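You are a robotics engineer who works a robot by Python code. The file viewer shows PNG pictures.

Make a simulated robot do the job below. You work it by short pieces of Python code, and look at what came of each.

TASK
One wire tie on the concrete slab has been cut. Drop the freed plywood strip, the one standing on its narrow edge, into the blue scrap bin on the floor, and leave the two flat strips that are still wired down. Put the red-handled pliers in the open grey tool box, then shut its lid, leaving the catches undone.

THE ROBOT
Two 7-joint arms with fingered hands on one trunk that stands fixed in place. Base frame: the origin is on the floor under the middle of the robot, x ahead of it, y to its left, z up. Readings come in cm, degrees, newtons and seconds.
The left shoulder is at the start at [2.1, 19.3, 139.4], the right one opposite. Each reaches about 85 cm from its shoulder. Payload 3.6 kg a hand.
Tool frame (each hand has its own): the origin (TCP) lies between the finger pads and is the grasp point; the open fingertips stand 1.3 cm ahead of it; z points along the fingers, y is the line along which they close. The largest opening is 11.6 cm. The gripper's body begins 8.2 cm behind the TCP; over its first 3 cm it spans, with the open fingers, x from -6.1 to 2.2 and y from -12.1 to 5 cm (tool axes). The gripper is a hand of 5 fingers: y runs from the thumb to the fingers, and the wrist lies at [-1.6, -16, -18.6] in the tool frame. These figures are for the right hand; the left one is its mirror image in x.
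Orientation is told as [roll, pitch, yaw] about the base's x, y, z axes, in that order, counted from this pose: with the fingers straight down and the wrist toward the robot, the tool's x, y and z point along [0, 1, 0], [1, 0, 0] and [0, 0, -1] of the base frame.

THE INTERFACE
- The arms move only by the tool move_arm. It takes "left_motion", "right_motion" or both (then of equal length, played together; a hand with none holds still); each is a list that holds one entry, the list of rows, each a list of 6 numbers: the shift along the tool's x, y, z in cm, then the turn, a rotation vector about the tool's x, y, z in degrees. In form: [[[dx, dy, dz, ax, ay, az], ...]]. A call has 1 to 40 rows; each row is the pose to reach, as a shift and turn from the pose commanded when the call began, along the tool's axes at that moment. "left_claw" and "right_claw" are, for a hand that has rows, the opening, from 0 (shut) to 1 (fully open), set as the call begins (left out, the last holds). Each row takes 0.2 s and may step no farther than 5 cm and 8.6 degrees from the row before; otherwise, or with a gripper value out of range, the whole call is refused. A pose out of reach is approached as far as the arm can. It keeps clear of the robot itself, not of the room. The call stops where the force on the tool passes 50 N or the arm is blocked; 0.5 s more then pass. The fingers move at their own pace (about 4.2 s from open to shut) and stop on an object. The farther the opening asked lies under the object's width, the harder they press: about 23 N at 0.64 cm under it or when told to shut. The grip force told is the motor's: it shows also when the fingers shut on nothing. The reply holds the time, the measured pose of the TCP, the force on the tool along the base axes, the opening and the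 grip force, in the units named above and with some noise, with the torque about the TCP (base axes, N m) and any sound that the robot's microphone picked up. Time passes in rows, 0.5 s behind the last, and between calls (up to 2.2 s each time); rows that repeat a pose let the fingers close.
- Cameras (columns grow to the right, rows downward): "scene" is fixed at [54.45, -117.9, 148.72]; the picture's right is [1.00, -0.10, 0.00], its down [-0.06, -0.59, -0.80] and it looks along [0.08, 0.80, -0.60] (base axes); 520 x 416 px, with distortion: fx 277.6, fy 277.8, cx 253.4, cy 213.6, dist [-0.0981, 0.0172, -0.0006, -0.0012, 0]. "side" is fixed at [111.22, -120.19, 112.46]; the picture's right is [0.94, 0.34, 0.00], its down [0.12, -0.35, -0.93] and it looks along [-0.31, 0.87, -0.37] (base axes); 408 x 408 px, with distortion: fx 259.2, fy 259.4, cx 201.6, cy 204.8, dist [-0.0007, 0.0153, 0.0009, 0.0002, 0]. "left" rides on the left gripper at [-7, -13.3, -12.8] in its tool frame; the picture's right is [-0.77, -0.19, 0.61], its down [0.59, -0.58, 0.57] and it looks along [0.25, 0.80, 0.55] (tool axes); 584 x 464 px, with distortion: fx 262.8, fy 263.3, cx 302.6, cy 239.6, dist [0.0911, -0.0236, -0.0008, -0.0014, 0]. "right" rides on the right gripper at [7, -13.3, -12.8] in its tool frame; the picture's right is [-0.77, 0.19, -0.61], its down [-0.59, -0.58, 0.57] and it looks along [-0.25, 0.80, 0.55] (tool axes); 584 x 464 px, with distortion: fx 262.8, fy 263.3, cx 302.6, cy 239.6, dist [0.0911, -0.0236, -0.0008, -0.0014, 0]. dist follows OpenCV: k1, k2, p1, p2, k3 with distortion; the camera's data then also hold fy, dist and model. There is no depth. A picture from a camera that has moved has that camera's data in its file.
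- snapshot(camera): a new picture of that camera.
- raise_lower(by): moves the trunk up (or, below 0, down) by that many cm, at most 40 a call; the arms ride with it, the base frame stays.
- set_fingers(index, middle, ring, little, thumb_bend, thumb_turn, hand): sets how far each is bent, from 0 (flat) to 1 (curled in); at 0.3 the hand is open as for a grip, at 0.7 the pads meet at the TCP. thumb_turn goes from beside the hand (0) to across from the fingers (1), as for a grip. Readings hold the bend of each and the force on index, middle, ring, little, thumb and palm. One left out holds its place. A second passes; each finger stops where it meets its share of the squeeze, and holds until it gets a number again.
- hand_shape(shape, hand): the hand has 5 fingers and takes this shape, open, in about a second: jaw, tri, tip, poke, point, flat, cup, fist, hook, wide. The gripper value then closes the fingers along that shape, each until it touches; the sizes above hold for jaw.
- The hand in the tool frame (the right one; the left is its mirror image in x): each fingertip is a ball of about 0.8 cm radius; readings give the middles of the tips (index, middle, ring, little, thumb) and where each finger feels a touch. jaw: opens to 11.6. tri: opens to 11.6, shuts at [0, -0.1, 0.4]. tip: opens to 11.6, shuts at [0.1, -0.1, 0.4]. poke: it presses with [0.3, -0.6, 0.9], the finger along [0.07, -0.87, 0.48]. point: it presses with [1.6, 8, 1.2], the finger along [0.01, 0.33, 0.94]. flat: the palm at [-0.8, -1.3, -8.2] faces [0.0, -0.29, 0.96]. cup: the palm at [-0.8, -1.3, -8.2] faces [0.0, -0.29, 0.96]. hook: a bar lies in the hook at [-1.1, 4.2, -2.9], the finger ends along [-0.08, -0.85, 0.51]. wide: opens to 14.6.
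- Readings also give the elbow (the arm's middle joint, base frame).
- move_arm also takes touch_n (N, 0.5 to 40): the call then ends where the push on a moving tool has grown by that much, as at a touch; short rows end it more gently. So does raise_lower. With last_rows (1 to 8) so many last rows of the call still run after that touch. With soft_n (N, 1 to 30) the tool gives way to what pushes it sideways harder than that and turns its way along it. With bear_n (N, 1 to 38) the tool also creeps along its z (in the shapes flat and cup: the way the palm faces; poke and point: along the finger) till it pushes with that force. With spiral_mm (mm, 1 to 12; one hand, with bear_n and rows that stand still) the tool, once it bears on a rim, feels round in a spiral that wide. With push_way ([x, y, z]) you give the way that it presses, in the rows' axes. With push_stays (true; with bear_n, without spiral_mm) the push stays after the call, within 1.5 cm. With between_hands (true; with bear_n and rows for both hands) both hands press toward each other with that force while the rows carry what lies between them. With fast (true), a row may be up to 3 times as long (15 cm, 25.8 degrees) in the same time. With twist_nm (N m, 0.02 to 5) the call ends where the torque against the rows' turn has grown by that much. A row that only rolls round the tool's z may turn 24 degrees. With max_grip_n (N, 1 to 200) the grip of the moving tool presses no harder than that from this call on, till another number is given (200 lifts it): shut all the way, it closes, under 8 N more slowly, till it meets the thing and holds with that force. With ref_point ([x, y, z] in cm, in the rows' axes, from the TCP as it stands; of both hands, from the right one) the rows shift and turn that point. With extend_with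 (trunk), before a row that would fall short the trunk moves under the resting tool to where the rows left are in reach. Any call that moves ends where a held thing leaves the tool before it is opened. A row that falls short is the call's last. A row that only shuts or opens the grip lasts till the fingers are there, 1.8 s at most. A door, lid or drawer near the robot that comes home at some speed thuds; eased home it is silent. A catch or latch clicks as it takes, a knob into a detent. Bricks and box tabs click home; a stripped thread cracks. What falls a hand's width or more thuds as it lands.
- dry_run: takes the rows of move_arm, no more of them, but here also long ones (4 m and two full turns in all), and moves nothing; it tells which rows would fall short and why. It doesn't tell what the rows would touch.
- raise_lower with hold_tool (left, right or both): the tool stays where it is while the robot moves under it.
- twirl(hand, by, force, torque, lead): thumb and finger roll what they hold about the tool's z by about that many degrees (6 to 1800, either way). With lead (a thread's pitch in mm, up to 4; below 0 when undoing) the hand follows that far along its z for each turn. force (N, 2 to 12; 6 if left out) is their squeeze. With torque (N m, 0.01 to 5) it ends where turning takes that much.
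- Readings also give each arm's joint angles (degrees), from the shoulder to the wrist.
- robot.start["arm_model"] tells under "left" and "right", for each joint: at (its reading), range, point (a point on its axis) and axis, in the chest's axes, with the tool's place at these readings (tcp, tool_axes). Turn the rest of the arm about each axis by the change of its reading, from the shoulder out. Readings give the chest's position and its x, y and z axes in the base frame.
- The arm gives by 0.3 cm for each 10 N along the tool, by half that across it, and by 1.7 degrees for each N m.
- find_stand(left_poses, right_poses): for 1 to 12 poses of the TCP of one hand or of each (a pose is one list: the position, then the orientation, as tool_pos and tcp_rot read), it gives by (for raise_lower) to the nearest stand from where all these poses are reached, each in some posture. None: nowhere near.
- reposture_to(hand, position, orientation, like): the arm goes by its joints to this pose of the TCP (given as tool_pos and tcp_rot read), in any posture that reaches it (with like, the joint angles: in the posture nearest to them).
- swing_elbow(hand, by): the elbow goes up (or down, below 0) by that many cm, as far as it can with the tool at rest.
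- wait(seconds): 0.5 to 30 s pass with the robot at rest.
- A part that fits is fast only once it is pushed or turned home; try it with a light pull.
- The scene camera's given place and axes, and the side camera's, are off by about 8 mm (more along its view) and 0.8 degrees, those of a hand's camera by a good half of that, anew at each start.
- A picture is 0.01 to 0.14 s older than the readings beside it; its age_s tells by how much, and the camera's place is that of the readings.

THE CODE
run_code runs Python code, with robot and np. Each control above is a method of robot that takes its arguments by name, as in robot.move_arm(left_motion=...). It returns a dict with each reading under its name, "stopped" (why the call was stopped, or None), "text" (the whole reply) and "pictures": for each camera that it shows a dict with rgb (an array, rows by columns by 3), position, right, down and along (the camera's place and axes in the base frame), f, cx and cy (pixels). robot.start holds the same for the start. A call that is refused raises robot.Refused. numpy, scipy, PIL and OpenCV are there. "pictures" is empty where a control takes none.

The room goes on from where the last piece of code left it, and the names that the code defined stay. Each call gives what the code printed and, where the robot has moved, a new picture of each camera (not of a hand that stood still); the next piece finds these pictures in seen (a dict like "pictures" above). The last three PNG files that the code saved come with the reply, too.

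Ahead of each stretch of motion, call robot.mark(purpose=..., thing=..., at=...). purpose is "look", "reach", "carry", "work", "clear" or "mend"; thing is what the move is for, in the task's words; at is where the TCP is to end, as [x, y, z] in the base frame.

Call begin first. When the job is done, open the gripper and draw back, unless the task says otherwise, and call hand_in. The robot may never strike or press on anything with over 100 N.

Request:
begin()

```text
The code runs in /workdir/runs/start0.
t: 0.0
left_tool_pos: [39.89, 45.39, 127.21]
left_tcp_rot: [0.1, 0.0, 0.0]
left_force: [0.4, 0.3, -0.8]
left_moment: [0.01, 0.03, 0.01]
left_grip_width: 11.59
left_grip_force: 0.1
left_shape: jaw
left_bend: [0.3, 0.3, 0.3, 0.3, 0.3, 0.98]
left_finger forces: [0.0, 0.0, 0.0, 0.1, 0.0, 0.0]
left_fingertips: [[-0.98, 6.56, 0.57], [1.05, 6.6, 0.5], [2.86, 6.59, -0.07], [4.35, 6.65, -2.02], [0.0, -6.69, 0.35]]
left_joint angles: [-3.8, 61.4, 42.7, 118.1, 69.7, -86.9, 6.5]
left_elbow: [2.69, 47.53, 126.01]
right_tool_pos: [59.6, 5.58, 134.27]
right_tcp_rot: [0.0, 0.1, -0.1]
right_force: [0.4, -0.3, -0.1]
right_moment: [0.02, -0.03, 0.0]
right_grip_width: 11.59
right_grip_force: 0.0
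right_shape: jaw
right_bend: [0.3, 0.3, 0.3, 0.3, 0.3, 0.98]
right_finger forces: [0.1, 0.0, 0.0, 0.0, 0.0, 0.0]
right_fingertips: [[0.89, 6.58, 0.53], [-0.92, 6.6, 0.53], [-2.69, 6.58, 0.0], [-4.39, 6.59, -2.05], [0.03, -6.75, 0.47]]
right_joint angles: [98.4, 34.4, -67.9, 89.9, -124.3, 85.6, -104.1]
right_elbow: [34.76, -23.56, 148.37]
trunk travel left (down, up): [-58.6, 17.6]
chest position: [0.22, 0.02, 139.35]
chest axes: [[1.0, 0.0, -0.0096], [0.0, 1.0, -0.0004], [0.0096, 0.0004, 1.0]]
at 0 s; pictures: scene, right, left, side
```

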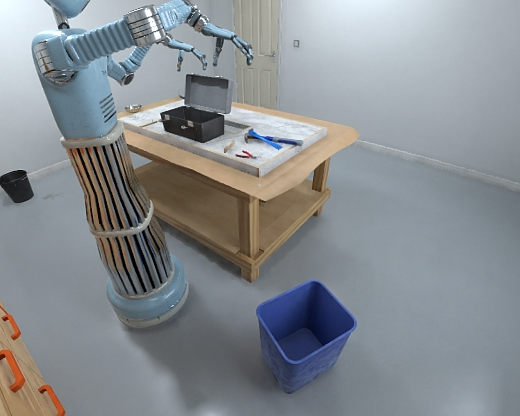

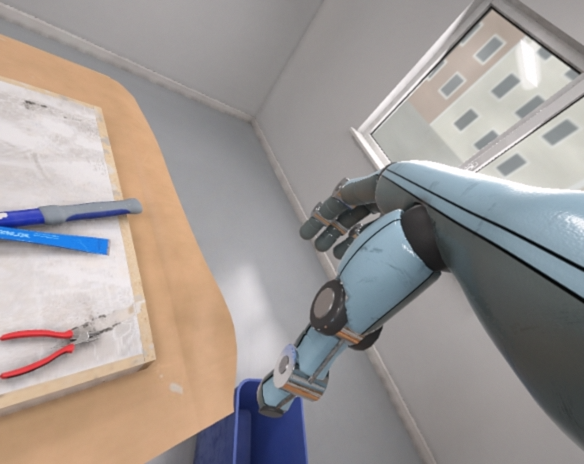

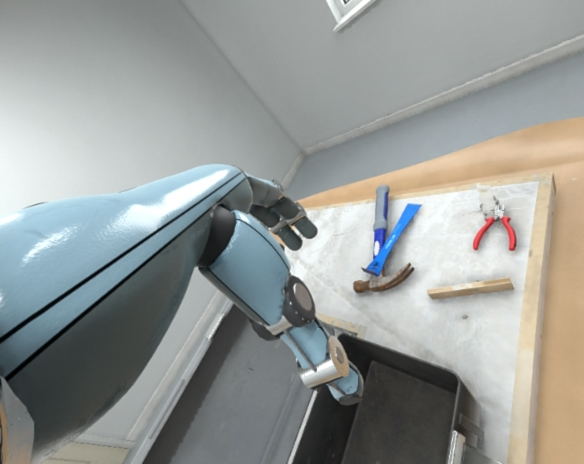

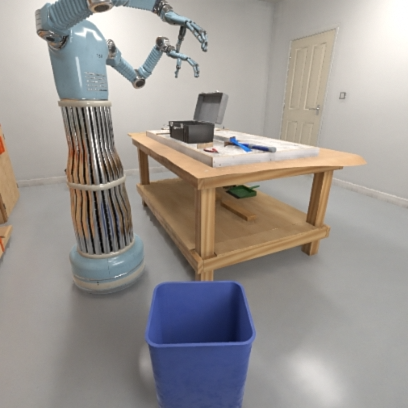

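```python
import numpy as np, cv2, json
from PIL import Image
S=robot.start
print(S.keys())
P0=S['pictures']
for k,p in P0.items():
    print(k,{kk:(v if kk!='rgb' else v.shape) for kk,v in p.items()})
print(S['arm_model'])
def zoom(p,box,s,fn,grid=20):
    im=p['rgb'] if isinstance(p,dict) else p
    x0,y0,x1,y1=box
    c=im[y0:y1,x0:x1]
    c=cv2.resize(np.ascontiguousarray(c),None,fx=s,fy=s,interpolation=cv2.INTER_CUBIC)
    if grid:
        for x in range((x0//grid+1)*grid,x1,grid):
            X=int((x-x0+0.5)*s); cv2.line(c,(X,0),(X,8),(255,255,0),1); cv2.putText(c,str(x),(X-12,20),0,0.4,(255,0,0),1)
        for y in range((y0//grid+1)*grid,y1,grid):
            Y=int((y-y0+0.5)*s); cv2.line(c,(0,Y),(8,Y),(255,255,0),1); cv2.putText(c,str(y),(10,Y+4),0,0.4,(255,0,0),1)
    Image.fromarray(c).save(fn)
    return c
zoom(P0['scene'],(110,60,370,210),5,'a.png')
zoom(P0['side'],(125,80,375,200),5,'b.png')
zoom(P0['left'],(280,160,584,464),4,'c.png')
```

```text
dict_keys(['stopped', 'text', 't', 'left_tool_pos', 'left_tcp_rot', 'left_force', 'left_moment', 'left_grip_width', 'left_grip_force', 'left_shape', 'left_bend', 'left_finger forces', 'left_fingertips', 'left_joint angles', 'left_elbow', 'right_tool_pos', 'right_tcp_rot', 'right_force', 'right_moment', 'right_grip_width', 'right_grip_force', 'right_shape', 'right_bend', 'right_finger forces', 'right_fingertips', 'right_joint angles', 'right_elbow', 'trunk travel left (down, up)', 'chest position', 'chest axes', 'pictures', 'arm_model'])
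scene {'position': array([  54.45, -117.9 ,  148.72]), 'right': array([ 0.9954, -0.0955,  0.    ]), 'down': array([-0.0569, -0.5933, -0.803 ]), 'along': array([ 0.0766,  0.7993, -0.596 ]), 'f': 277.6, 'cx': 253.4, 'cy': 213.6, 'fy': 277.8, 'dist': array([-0.0981,  0.0172, -0.0006, -0.0012,  0.    ]), 'model': 'radial', 'age_s': 0.092, 'rgb': (416, 520, 3)}
right {'position': array([ 46.36,  12.59, 146.96]), 'right': array([ 0.1871, -0.7697,  0.6104]), 'down': array([-0.5776, -0.5888, -0.5654]), 'along': array([ 0.7946, -0.2468, -0.5547]), 'f': 262.8, 'cx': 302.6, 'cy': 239.6, 'fy': 263.3, 'dist': array([ 0.0911, -0.0236, -0.0008, -0.0014,  0.    ]), 'model': 'radial', 'age_s': 0.107, 'rgb': (464, 584, 3)}
left {'position': array([ 26.67,  38.62, 139.88]), 'right': array([-0.1873, -0.7683, -0.6122]), 'down': array([-0.5761,  0.5906, -0.5649]), 'along': array([ 0.7956,  0.2469, -0.5533]), 'f': 262.8, 'cx': 302.6, 'cy': 239.6, 'fy': 263.3, 'dist': array([ 0.0911, -0.0236, -0.0008, -0.0014,  0.    ]), 'model': 'radial', 'age_s': 0.084, 'rgb': (464, 584, 3)}
side {'position': array([ 111.22, -120.19,  112.46]), 'right': array([0.9415, 0.337 , 0.    ]), 'down': array([ 0.1246, -0.3481, -0.9291]), 'along': array([-0.3131,  0.8748, -0.3698]), 'f': 259.2, 'cx': 201.6, 'cy': 204.8, 'fy': 259.4, 'dist': array([-0.0007,  0.0153,  0.0009,  0.0002,  0.    ]), 'model': 'radial', 'age_s': 0.104, 'rgb': (408, 408, 3)}
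{'left': {'at': [-3.83, 61.42, 42.74, 118.08, 69.73, -86.93, 6.54], 'range': [[-66.0, 170.0], [-23.0, 147.0], [-147.0, 147.0], [2.0, 144.0], [-164.0, 164.0], [-115.0, 115.0], [-172.0, 172.0]], 'point': [[1.97, 12.41, 0.02], [1.83, 19.21, 0.02], [1.38, 27.43, -4.44], [2.57, 47.59, -13.24], [9.92, 49.26, -7.19], [23.56, 47.03, 6.68], [27.69, 47.04, 3.04]], 'axis': [[0.0001, -0.9552, -0.2959], [0.9978, 0.0198, -0.0636], [0.0478, -0.8779, 0.4765], [0.6431, -0.338, -0.6871], [-0.6968, 0.1139, -0.7082], [-0.0752, -0.9935, -0.0858], [-0.7496, -0.0004, 0.6619]], 'slides': [False, False, False, False, False, False, False], 'tcp': [39.75, 45.43, -11.8], 'tool_axes': [[-0.0002, 1.0, 0.0004], [1.0, 0.0002, 0.0097], [0.0097, 0.0004, -1.0]]}, 'right': {'at': [98.37, 34.35, -67.93, 89.88, -124.29, 85.63, -104.13], 'range': [[-66.0, 170.0], [-23.0, 147.0], [-147.0, 147.0], [2.0, 144.0], [-164.0, 164.0], [-115.0, 115.0], [-172.0, 172.0]], 'point': [[1.97, -12.51, 0.01], [3.95, -18.63, 2.21], [12.8, -20.89, 4.27], [34.07, -23.33, 9.46], [38.84, -15.12, 11.32], [43.1, 3.82, 13.91], [47.22, 3.82, 10.27]], 'axis': [[-0.0001, -0.9554, 0.2952], [0.1458, -0.292, -0.9452], [0.9453, -0.2409, 0.2202], [-0.2448, -0.0771, 0.9665], [0.2178, 0.967, 0.1323], [-0.6426, 0.2441, -0.7263], [0.749, 0.0008, -0.6625]], 'slides': [False, False, False, False, False, False, False], 'tcp': [59.28, 5.46, -4.58], 'tool_axes': [[-0.0005, 1.0, 0.0006], [1.0, 0.0005, 0.0089], [0.0089, 0.0006, -1.0]]}}
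at 0 s; pictures: a.png, b.png, c.png
```

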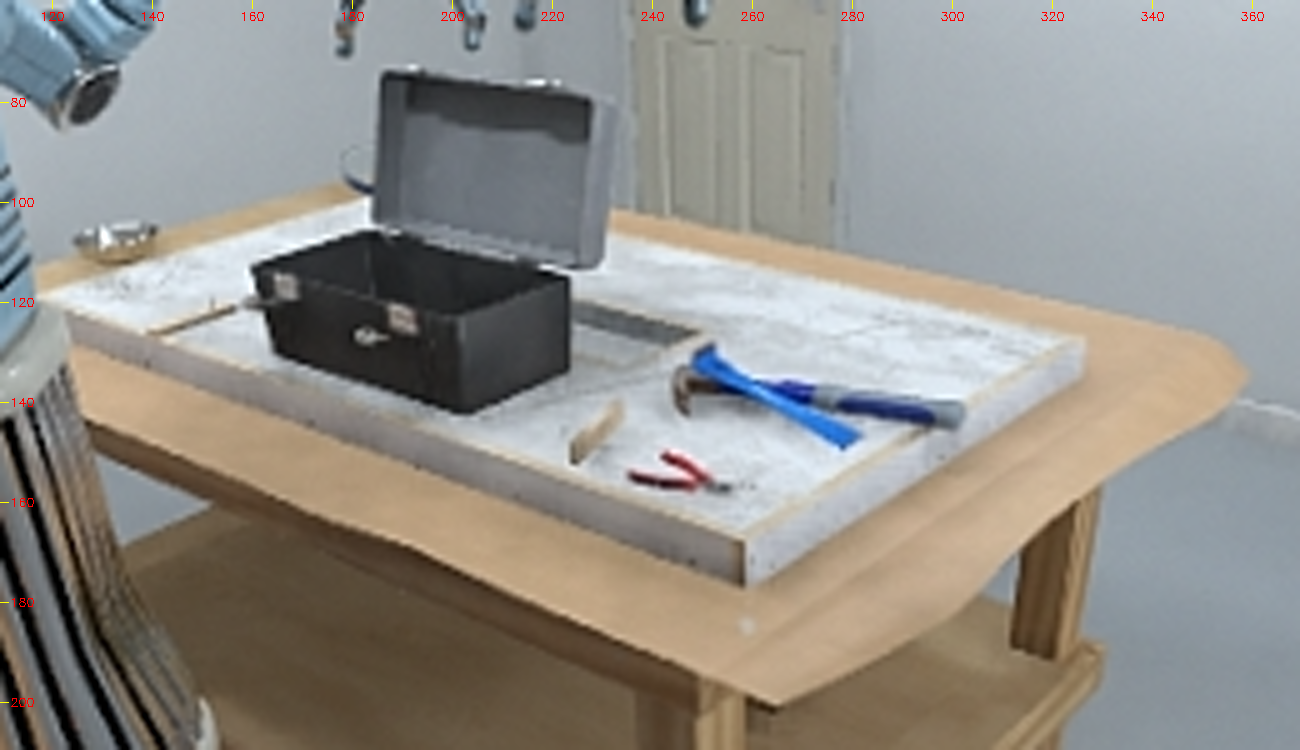

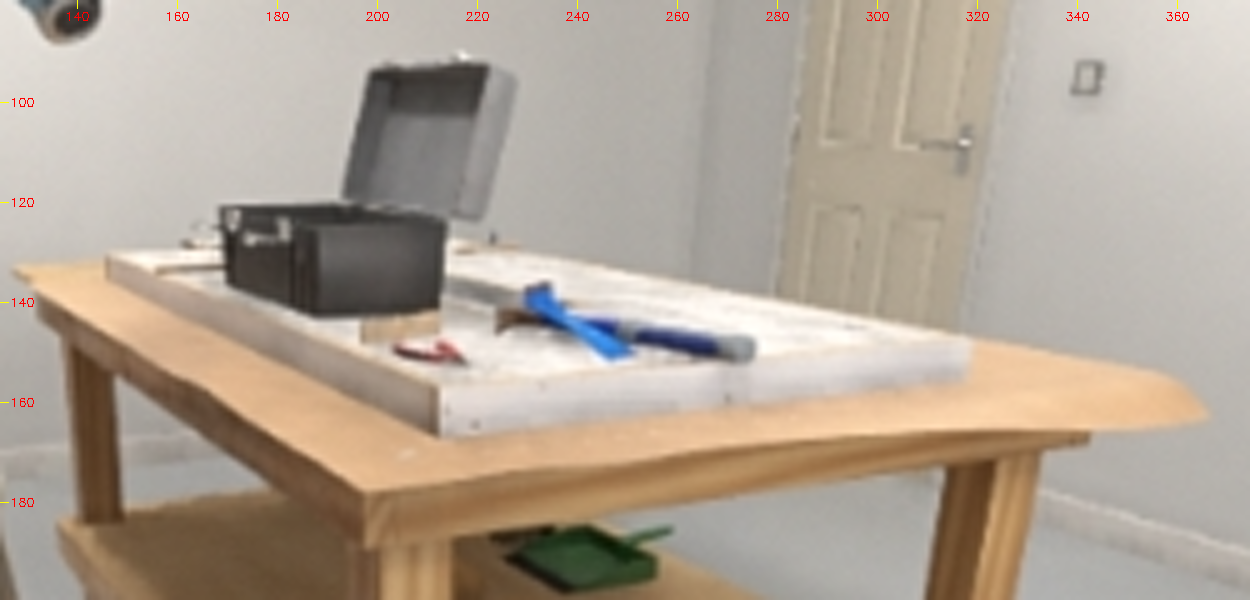

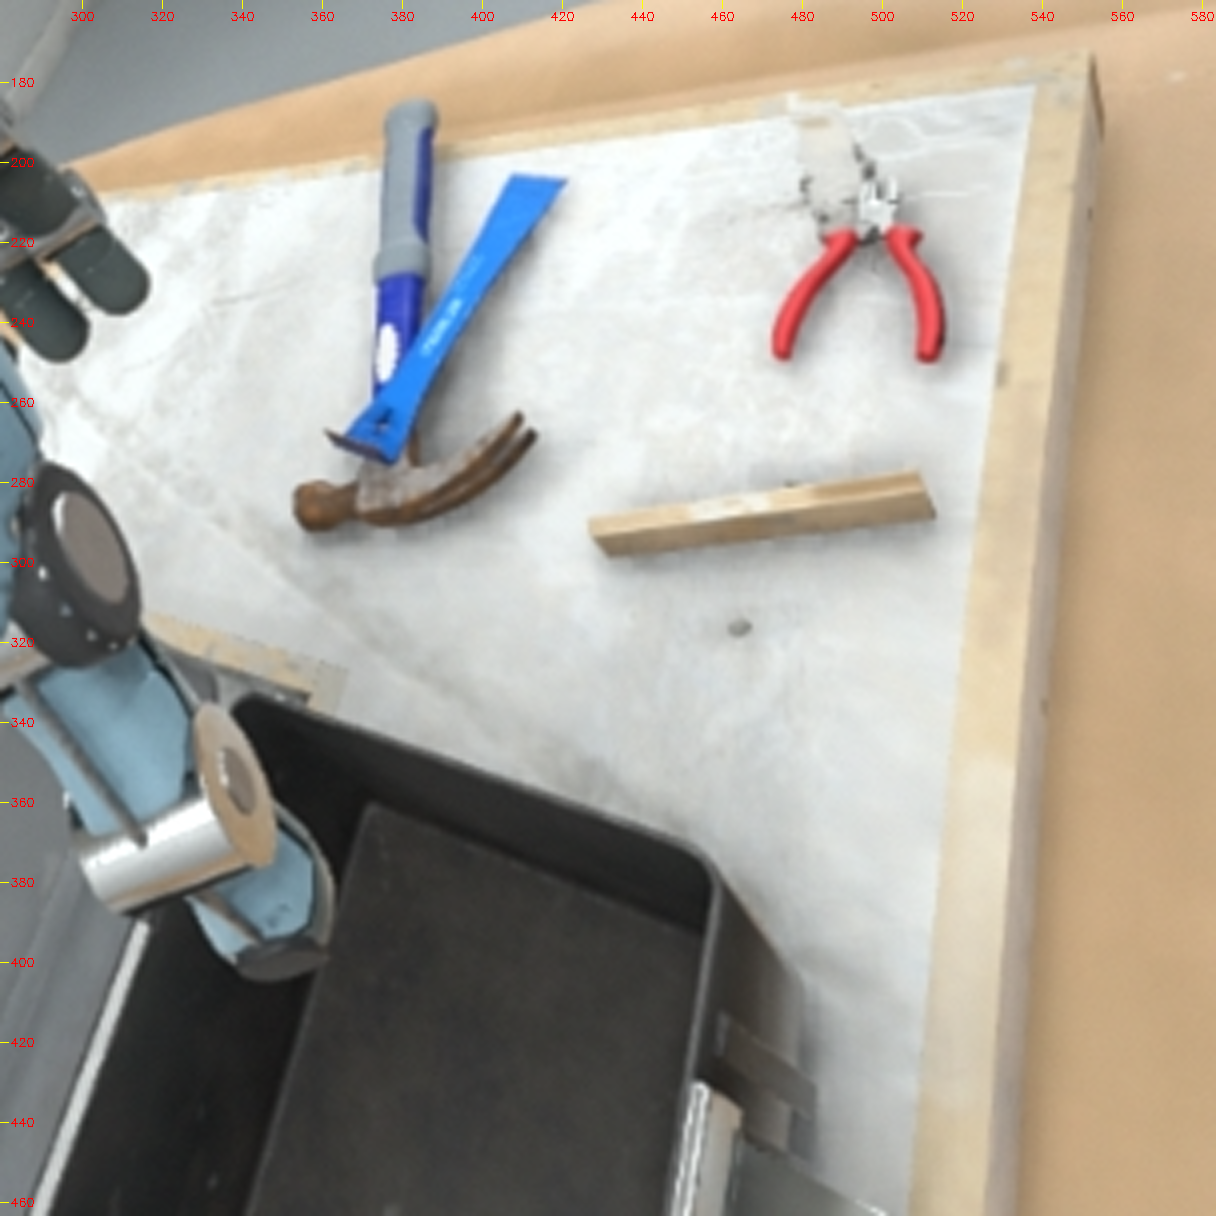

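```python
def ray(p,u,v):
    K=np.array([[p['f'],0,p['cx']],[0,p['fy'],p['cy']],[0,0,1]])
    xy=cv2.undistortPointsIter(np.array([[[u,v]]],float),K,np.array(p['dist'],float),None,None,(3,100,1e-10))[0,0]
    d=xy[0]*np.array(p['right'])+xy[1]*np.array(p['down'])+np.array(p['along'])
    return np.array(p['position'],float),d/np.linalg.norm(d)
def proj(p,X):
    X=np.atleast_2d(np.array(X,float))
    R=np.array([p['right'],p['down'],p['along']])
    c=(X-p['position'])@R.T
    K=np.array([[p['f'],0,p['cx']],[0,p['fy'],p['cy']],[0,0,1]])
    uv,_=cv2.projectPoints(c,np.zeros(3),np.zeros(3),K,np.array(p['dist'],float))
    return uv[:,0]
def onz(p,u,v,z):
    o,d=ray(p,u,v); return o+d*(z-o[2])/d[2]
def tri(obs,pr=True):
    A=np.zeros((3,3));b=np.zeros(3)
    for p,u,v in obs:
        o,d=ray(p,u,v);M=np.eye(3)-np.outer(d,d);A+=M;b+=M@o
    X=np.linalg.solve(A,b)
    if pr: print(X.round(2),[ (proj(p,X)[0]-[u,v]).round(1).tolist() for p,u,v in obs])
    return X
sc,sd,L0,R0=P0['scene'],P0['side'],P0['left'],P0['right']
np.set_printoptions(suppress=True,precision=2,linewidth=150)
tri([(sc,258.5,168),(sd,212,157),(L0,552,173),(R0,155,360)])
tri([(L0,552,173),(R0,155,360)])
tri([(sc,258.5,168),(sd,212,157)])
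zoom(R0,(0,170,200,430),5,'a.png')
zoom(sc,(205,115,310,180),12,'b.png',10)
zoom(sd,(180,125,280,175),12,'c.png',10)
```

```text
[70.03  6.83 85.23] [[2.1, -2.1], [-2.6, 1.3], [-6.9, 3.4], [2.9, 3.2]]
[68.76  7.41 87.52] [[-5.3, -0.2], [-0.2, 4.4]]
[69.93  8.72 84.42] [[1.4, -2.4], [-1.7, 2.1]]
at 0 s; pictures: a.png, b.png, c.png
```

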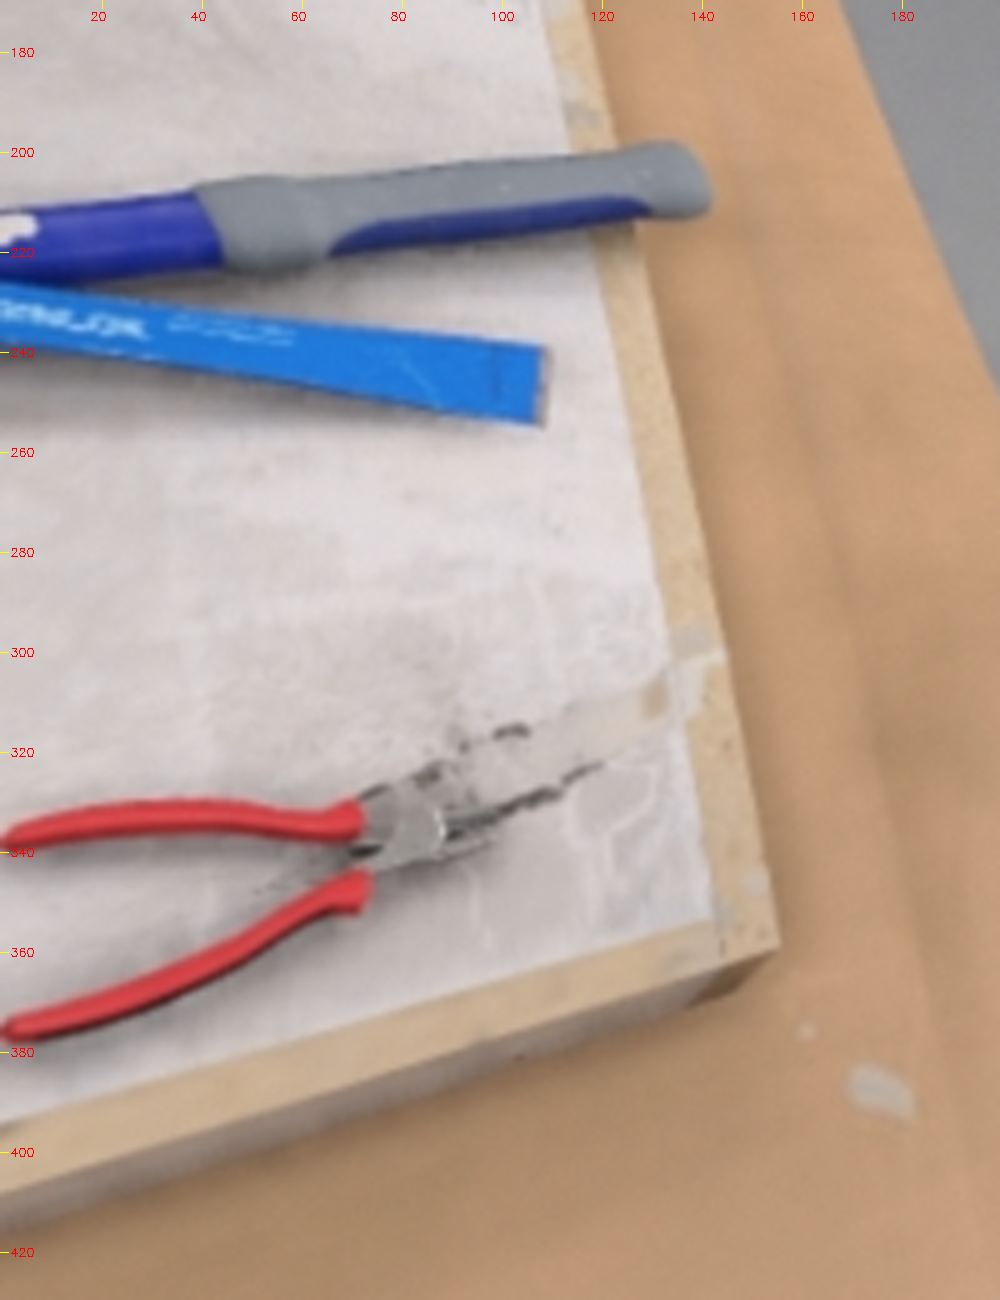

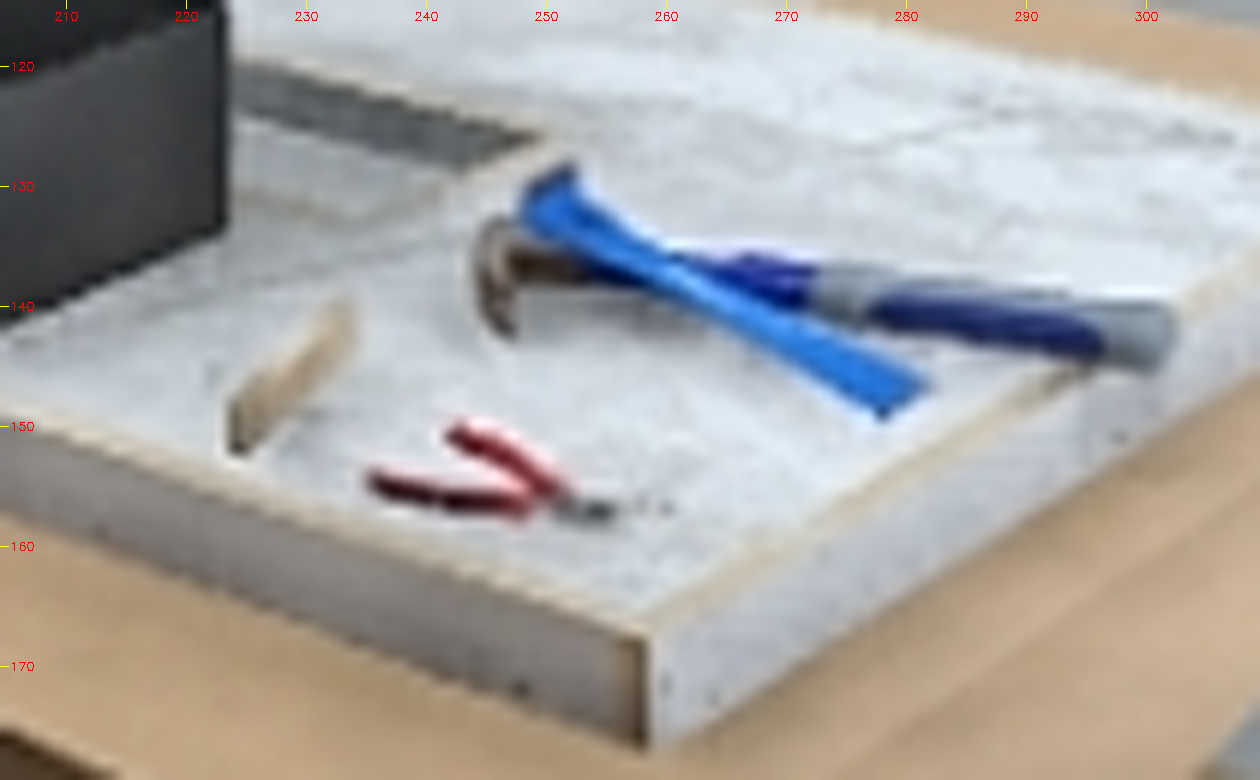

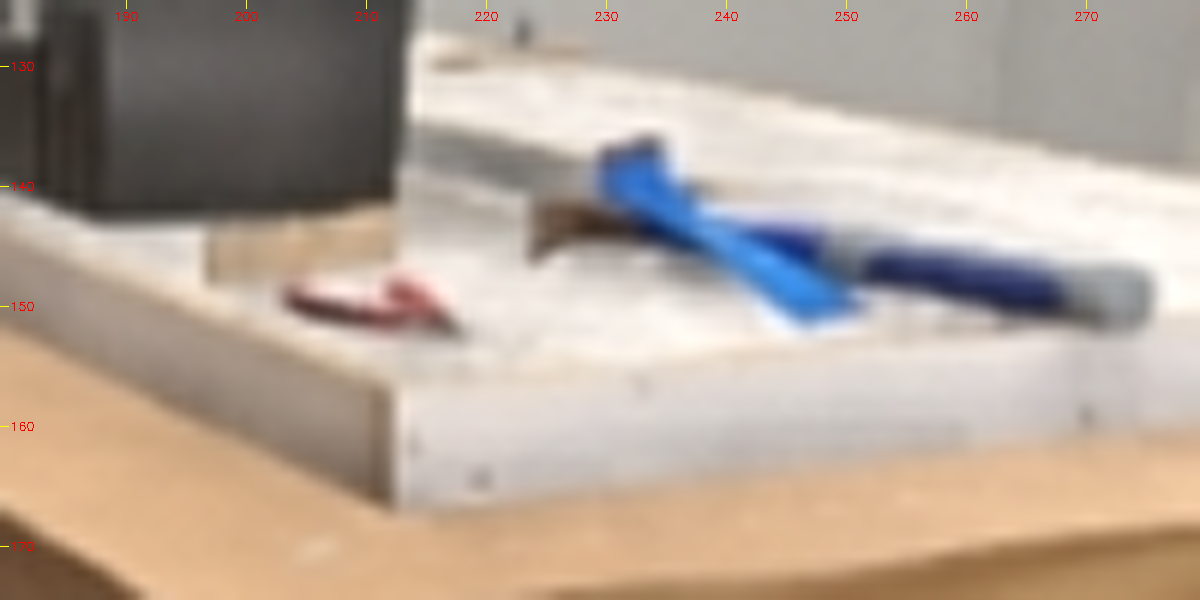

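```python
def avg(cam,n=6):
    ims=[]
    for i in range(n):
        r=robot.snapshot(camera=cam); p=r['pictures'][cam]; ims.append(p['rgb'].astype(float))
    p=dict(p); p['rgb']=np.clip(np.mean(ims,0),0,255).astype(np.uint8); return p
sc,sd,L0,R0=[avg(c) for c in ('scene','side','left','right')]
print(L0['position'],R0['position'],L0['along'],R0['along'])
from scipy.spatial.transform import Rotation as Rot
B0=np.array([[0,1,0],[1,0,0],[0,0,-1.]]).T
def Rm(rpy): return Rot.from_euler('xyz',rpy,degrees=True).as_matrix()@B0
def rpy(R): return Rot.from_matrix(R@B0.T).as_euler('xyz',degrees=True)
for h in ('left','right'):
    T=np.array(S[h+'_fingertips'])@Rm(S[h+'_tcp_rot']).T+S[h+'_tool_pos']
    print(h,T,proj(sc,T),proj(sd,T), proj(L0 if h=='left' else R0,T),sep='\n')
zoom(sc,(150,20,270,150),9,'a.png',10)
zoom(sd,(150,10,250,150),9,'b.png',10)
a=zoom(sc,(245,270,370,400),5,'c.png',10); b=zoom(sd,(135,275,265,405),5,'c.png',10)
Image.fromarray(np.hstack([a,b])).save('c.png')
```

```text
[ 26.67  38.62 139.88] [ 46.36  12.59 146.96] [ 0.8   0.25 -0.55] [ 0.79 -0.25 -0.55]
left
[[ 46.45  44.41 126.64]
 [ 46.49  46.44 126.71]
 [ 46.48  48.25 127.28]
 [ 46.54  49.74 129.24]
 [ 33.2   45.39 126.86]]
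[[208.85  65.51]
 [209.06  64.8 ]
 [209.09  63.17]
 [209.01  58.9 ]
 [183.75  65.62]]
[[192.63  76.77]
 [193.89  76.91]
 [194.92  76.13]
 [195.83  72.86]
 [173.7   77.13]]
[[302.09 234.28]
 [285.13 246.34]
 [266.94 254.2 ]
 [240.43 251.83]
 [332.06 385.05]]
right
[[ 66.18   6.46 133.73]
 [ 66.2    4.65 133.73]
 [ 66.18   2.88 134.26]
 [ 66.19   1.18 136.31]
 [ 52.85   5.62 133.81]]
[[252.8   59.51]
 [253.27  60.09]
 [253.64  59.23]
 [254.09  54.05]
 [219.76  60.13]]
[[202.23  50.83]
 [200.9   50.13]
 [199.48  48.03]
 [198.13  41.77]
 [174.58  52.08]]
[[306.35 235.78]
 [320.93 246.94]
 [338.43 254.82]
 [367.21 253.53]
 [274.94 387.97]]
at 0 s; pictures: a.png, b.png, c.png
```

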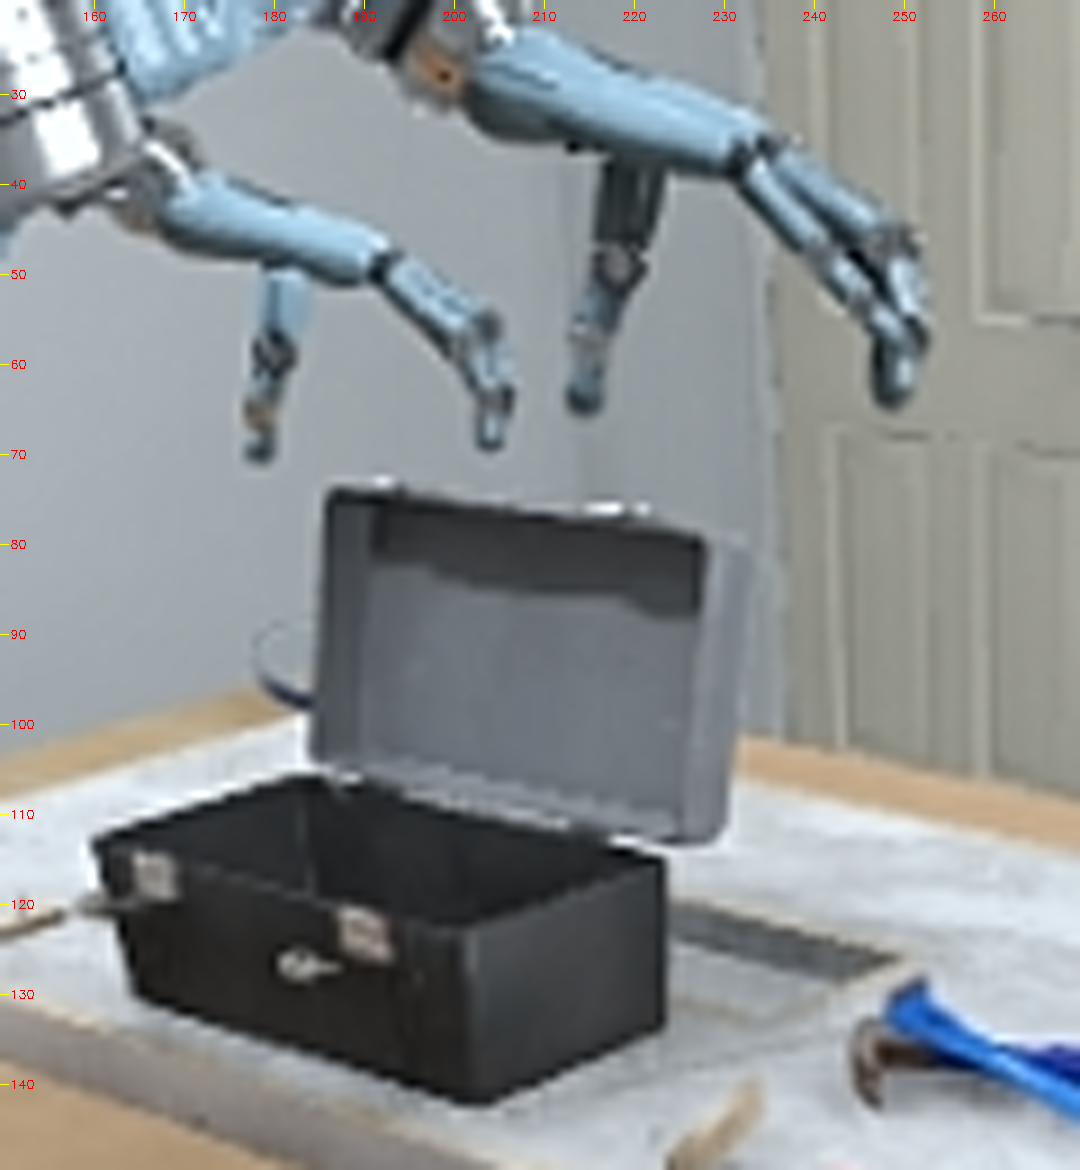

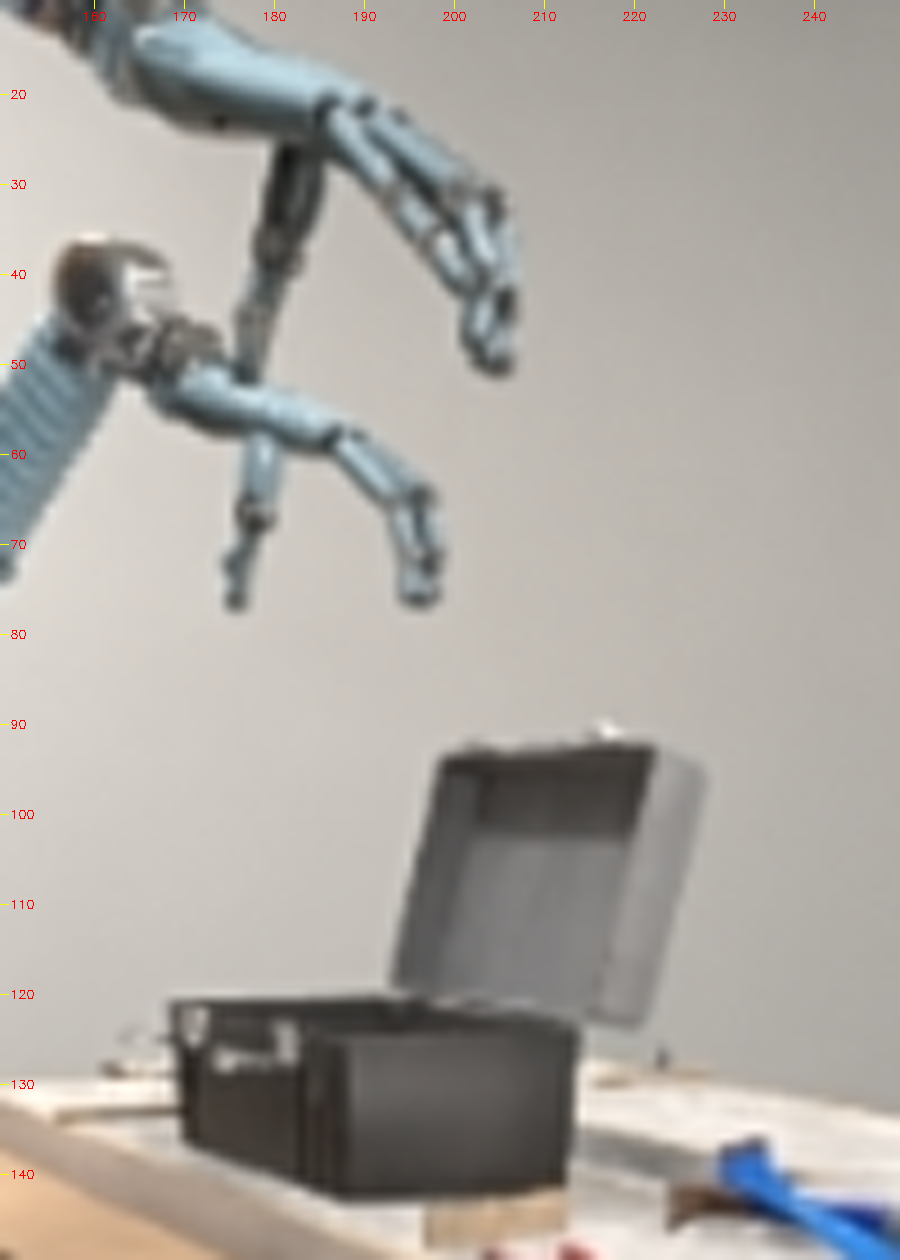

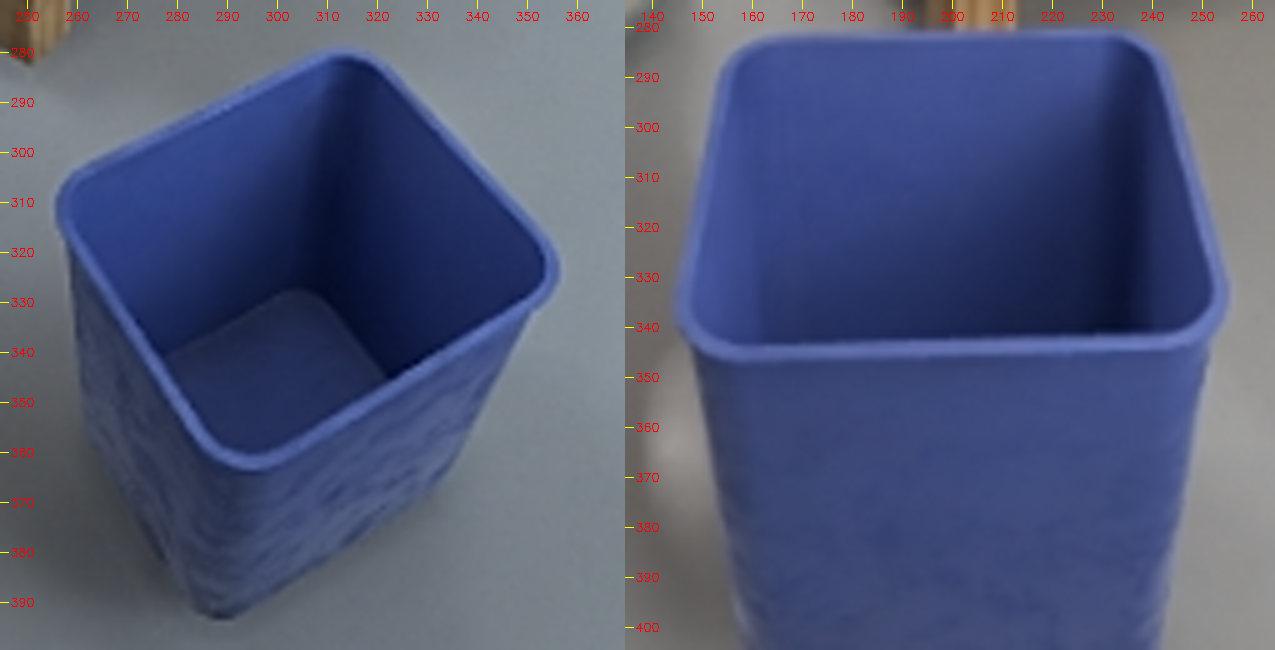

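```python
from scipy.optimize import least_squares
def isect(a,b,c,d):
    l1=np.cross([*a,1],[*b,1]);l2=np.cross([*c,1],[*d,1]);x=np.cross(l1,l2);return tuple(x[:2]/x[2])
e_sc=[((259,305.5),(310,280)),((320,282),(354,318)),((353,329),(290,361.5)),((278,357),(257.5,316))]
e_sd=[((165,281.8),(230,281)),((241,287),(253.5,330)),((245,343),(158,345.3)),((146.3,333),(154,290))]
V={'sc':(sc,'scene'),'sd':(sd,'side'),'L0':(L0,'left'),'R0':(R0,'right')}
OBS={
'corner':{'sc':(258.4,167.6),'sd':(212.4,157),'L0':(552.3,173),'R0':(155.3,358.8)},
'cornerb':{'sc':(258.4,177),'sd':(212.4,167.3),'L0':(555.5,192),'R0':(147,367)},
'pryA':{'R0':(108.5,254.7),'L0':(421.3,204.5),'sc':(278,149.5),'sd':(246.5,151.6)},
'pryB':{'R0':(109.5,239),'L0':(407,203),'sc':(282,146.5),'sd':(251.5,150)},
'h1':{'R0':(1.5,375.5),'L0':(511.5,248.5),'sc':(235.3,154.5),'sd':(203.3,149)},
'h2':{'L0':(475,248),'sc':(242,150.5),'sd':(212,148)},
'ham':{'R0':(141,206),'L0':(382,186),'sc':(302,142.3),'sd':(275,149.3)},
'spot':{'R0':(175.5,388),'sc':(259,184.5),'sd':(205.5,170.3)},
'stripNtop':{'L0':(509.5,279.5),'sc':(224.3,147.6),'sd':(196.7,143.4)},
'stripFtop':{'L0':(427,291.5),'sc':(233.3,139.5),'sd':(212.3,141.7)},
'Lthumb':{'sc':(178.3,69.3),'sd':(175.8,76)},
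'Rthumb':{'sc':(214.4,63.7)},
'Lindex':{'sc':(204,68.3),'sd':(195,75.7)},
'Rmid':{'sc':(248.3,63.3),'sd':(203.3,49.2)},
'lidTR':{'sc':(228,79),'sd':(222,92.3)},
'lidTL':{'sc':(186,74),'sd':(198.5,93.5)},
'slabR':{'sc':(326.5,127.5),'sd':(318.5,147.7)},
}
for i in range(4):
    OBS['bin%d'%i]={'sc':isect(*e_sc[i],*e_sc[(i+1)%4]),'sd':isect(*e_sd[i],*e_sd[(i+1)%4])}
KN={'Lthumb':[33.2,45.39,126.86],'Rthumb':[52.85,5.62,133.81],'Lindex':[46.45,44.41,126.64],'Rmid':[66.2,4.65,133.73]}
CAMS=['scene','side','left','right']
def corr(p,d):
    q=dict(p);R=np.array([p['right'],p['down'],p['along']]).T
    q['position']=np.array(p['position'])+R@d[:3]
    R2=R@Rot.from_rotvec(np.radians(d[3:6])).as_matrix()
    q['right'],q['down'],q['along']=R2.T
    return q
def bundle(pr=True):
    global D,PT
    names=list(OBS)
    X0=[KN[n] if n in KN else tri([(V[k][0],*uv) for k,uv in OBS[n].items()],False) for n in names]
    sig={'scene':[.6,.6,1.2,.6,.6,.6],'side':[.6,.6,1.2,.6,.6,.6],'left':[.3,.3,.5,.35,.35,.35],'right':[.3,.3,.5,.35,.35,.35]}
    def f(x):
        d={c:x[6*i:6*i+6] for i,c in enumerate(CAMS)};X=x[24:].reshape(-1,3);r=[]
        for k,(p,c) in V.items():
            idx=[i for i,n in enumerate(names) if k in OBS[n]]
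            if idx: r+=list(((proj(corr(p,d[c]),X[idx])-[OBS[names[i]][k] for i in idx])/0.6).ravel())
        for i,n in enumerate(names):
            if n in KN: r+=list((X[i]-KN[n])/0.15)
        for c in CAMS: r+=list(d[c]/sig[c])
        return np.array(r)
    s=least_squares(f,np.r_[np.zeros(24),np.ravel(X0)],loss='soft_l1',f_scale=2)
    D={c:s.x[6*i:6*i+6] for i,c in enumerate(CAMS)};PT=dict(zip(names,s.x[24:].reshape(-1,3)))
    if pr:
        print(D)
        for n in names: print(n,PT[n],{k:(proj(corr(V[k][0],D[V[k][1]]),PT[n])[0]-uv).round(1).tolist() for k,uv in OBS[n].items()})
bundle()
def C(k): return corr(V[k][0],D[V[k][1]])
```

```text
{'scene': array([ 0.22, -0.56,  0.6 ,  0.37,  0.37,  1.09]), 'side': array([-0.29,  0.09, -0.54, -0.19, -0.17, -0.43]), 'left': array([-0.31,  0.19,  0.56, -0.25, -0.69, -0.28]), 'right': array([ 0.13,  0.26,  0.57, -0.14,  0.23, -0.12])}
corner [70.58  7.09 85.47] {'sc': [0.2, 0.2], 'sd': [-0.2, -0.0], 'L0': [0.0, -0.1], 'R0': [-0.1, -0.1]}
cornerb [70.67  7.08 79.91] {'sc': [0.3, 0.6], 'sd': [-0.2, 0.2], 'L0': [-0.4, -1.0], 'R0': [-0.5, 0.4]}
pryA [84.33 27.67 85.71] {'R0': [0.1, 0.1], 'L0': [-0.2, 0.0], 'sc': [0.1, 0.0], 'sd': [-0.3, 0.0]}
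pryB [87.15 29.92 86.54] {'R0': [-0.2, 0.1], 'L0': [0.2, -0.0], 'sc': [0.2, -0.2], 'sd': [0.4, -0.2]}
h1 [59.8  23.48 86.59] {'R0': [0.4, 0.1], 'L0': [-0.1, 0.9], 'sc': [-0.3, -1.0], 'sd': [0.0, -0.5]}
h2 [63.97 27.35 86.52] {'L0': [0.1, 0.1], 'sc': [0.1, -0.2], 'sd': [0.1, 0.0]}
ham [99.37 31.62 87.48] {'R0': [0.1, -0.4], 'L0': [0.2, 0.3], 'sc': [0.4, 0.4], 'sd': [-0.7, -0.2]}
spot [69.63 -0.3  80.09] {'R0': [0.1, -0.1], 'sc': [-0.5, 0.1], 'sd': [0.2, -0.0]}
stripNtop [54.08 28.07 88.48] {'L0': [0.0, -0.0], 'sc': [-0.3, -0.0], 'sd': [0.3, 0.1]}
stripFtop [59.85 39.94 88.24] {'L0': [-0.0, -0.0], 'sc': [0.1, -0.0], 'sd': [-0.2, 0.1]}
Lthumb [ 33.16  45.38 126.88] {'sc': [0.3, 0.0], 'sd': [0.1, 0.1]}
Rthumb [ 52.84   5.62 133.78] {'sc': [0.1, -0.2]}
Lindex [ 46.47  44.42 126.7 ] {'sc': [-0.1, 0.4], 'sd': [-0.1, 0.1]}
Rmid [ 66.2    4.62 133.71] {'sc': [-0.2, -0.4], 'sd': [0.2, 0.3]}
lidTR [ 59.22  61.79 117.94] {'sc': [-0.1, 0.2], 'sd': [0.1, -0.2]}
lidTL [ 31.88  89.32 117.79] {'sc': [0.0, -0.1], 'sd': [-0.0, 0.1]}
slabR [124.17  61.08  85.38] {'sc': [-0.2, 0.3], 'sd': [0.2, -0.2]}
bin0 [ 95.28 -27.64  39.62] {'sc': [-0.2, 0.4], 'sd': [0.3, -0.3]}
bin1 [107.39 -56.8   39.94] {'sc': [0.0, -0.1], 'sd': [-0.1, 0.1]}
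bin2 [ 70.94 -66.88  34.68] {'sc': [0.1, -0.5], 'sd': [-0.2, 0.3]}
bin3 [ 62.02 -42.36  40.63] {'sc': [0.0, -0.0], 'sd': [-0.0, 0.0]}
at 0 s; pictures: none, as the robot has not moved
```

```python
def ortho(p,z,xr,yr,s=12,g=5):
    # picture: up=+x, left=+y
    xs=np.arange(xr[1],xr[0],-1/s);ys=np.arange(yr[1],yr[0],-1/s)
    XX,YY=np.meshgrid(xs,ys,indexing='ij')
    Pp=np.c_[XX.ravel(),YY.ravel(),np.full(XX.size,z)]
    R=np.array([p['right'],p['down'],p['along']]);c=(Pp-p['position'])@R.T
    x=c[:,0]/c[:,2];y=c[:,1]/c[:,2];r2=x*x+y*y;k1,k2,p1,p2,k3=p['dist']
    k=1+k1*r2+k2*r2*r2
    u=(x*k+2*p1*x*y+p2*(r2+2*x*x))*p['f']+p['cx'];v=(y*k+p1*(r2+2*y*y)+2*p2*x*y)*p['fy']+p['cy']
    bad=(c[:,2]<=0)|(r2>2.6);u[bad]=-9;v[bad]=-9
    im=cv2.remap(p['rgb'],u.reshape(XX.shape).astype('f4'),v.reshape(XX.shape).astype('f4'),cv2.INTER_CUBIC)
    for x in range(int(np.ceil(xr[0]/g))*g,int(xr[1])+1,g):
        r=int((xr[1]-x)*s);cv2.putText(im,str(x),(2,r+4),0,0.4,(255,0,0),1)
        for y in range(int(np.ceil(yr[0]/g))*g,int(yr[1])+1,g):
            cc=int((yr[1]-y)*s);cv2.drawMarker(im,(cc,r),(0,200,0),cv2.MARKER_CROSS,5)
    for y in range(int(np.ceil(yr[0]/g))*g,int(yr[1])+1,g):
        cv2.putText(im,str(y),(int((yr[1]-y)*s)-8,12),0,0.4,(255,0,0),1)
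    return im
def sv(im,fn): Image.fromarray(im).save(fn)
sv(np.hstack([ortho(C('L0'),86.5,(45,85),(5,50),16),ortho(C('R0'),86.5,(45,85),(5,35),16)]),'a.png')
sv(np.hstack([ortho(C(k),40,(55,115),(-80,-20),7,10) for k in ('sc','sd','R0')]),'b.png')
sv(np.hstack([ortho(C('L0'),85.5,(0,110),(0,110),6,10),ortho(C('sc'),85.5,(0,110),(0,110),6,10)]),'c.png')
for z in (60,70,80,90,100,110):
  for x,y in ((84,-49),(78,-46)):
    for pit in (0,-25):
      r=robot.find_stand(right_poses=[[x,y,z,0,pit,-20]]); print(x,y,z,pit,r['text'] if isinstance(r,dict) else r)
```

```text
84 -49 60 0 by: None
84 -49 60 -25 by: -50.0
78 -46 60 0 by: -50.0
78 -46 60 -25 by: -50.0
84 -49 70 0 by: None
84 -49 70 -25 by: -50.0
78 -46 70 0 by: -50.0
78 -46 70 -25 by: -50.0
84 -49 80 0 by: None
84 -49 80 -25 by: -50.0
78 -46 80 0 by: -50.0
78 -46 80 -25 by: -50.0
84 -49 90 0 by: None
84 -49 90 -25 by: -50.0
78 -46 90 0 by: -50.0
78 -46 90 -25 by: -40.0
84 -49 100 0 by: None
84 -49 100 -25 by: -50.0
78 -46 100 0 by: None
78 -46 100 -25 by: -40.0
84 -49 110 0 by: None
84 -49 110 -25 by: None
78 -46 110 0 by: None
78 -46 110 -25 by: -30.0
at 0 s; pictures: scene, side, a.png, b.png, c.png
```

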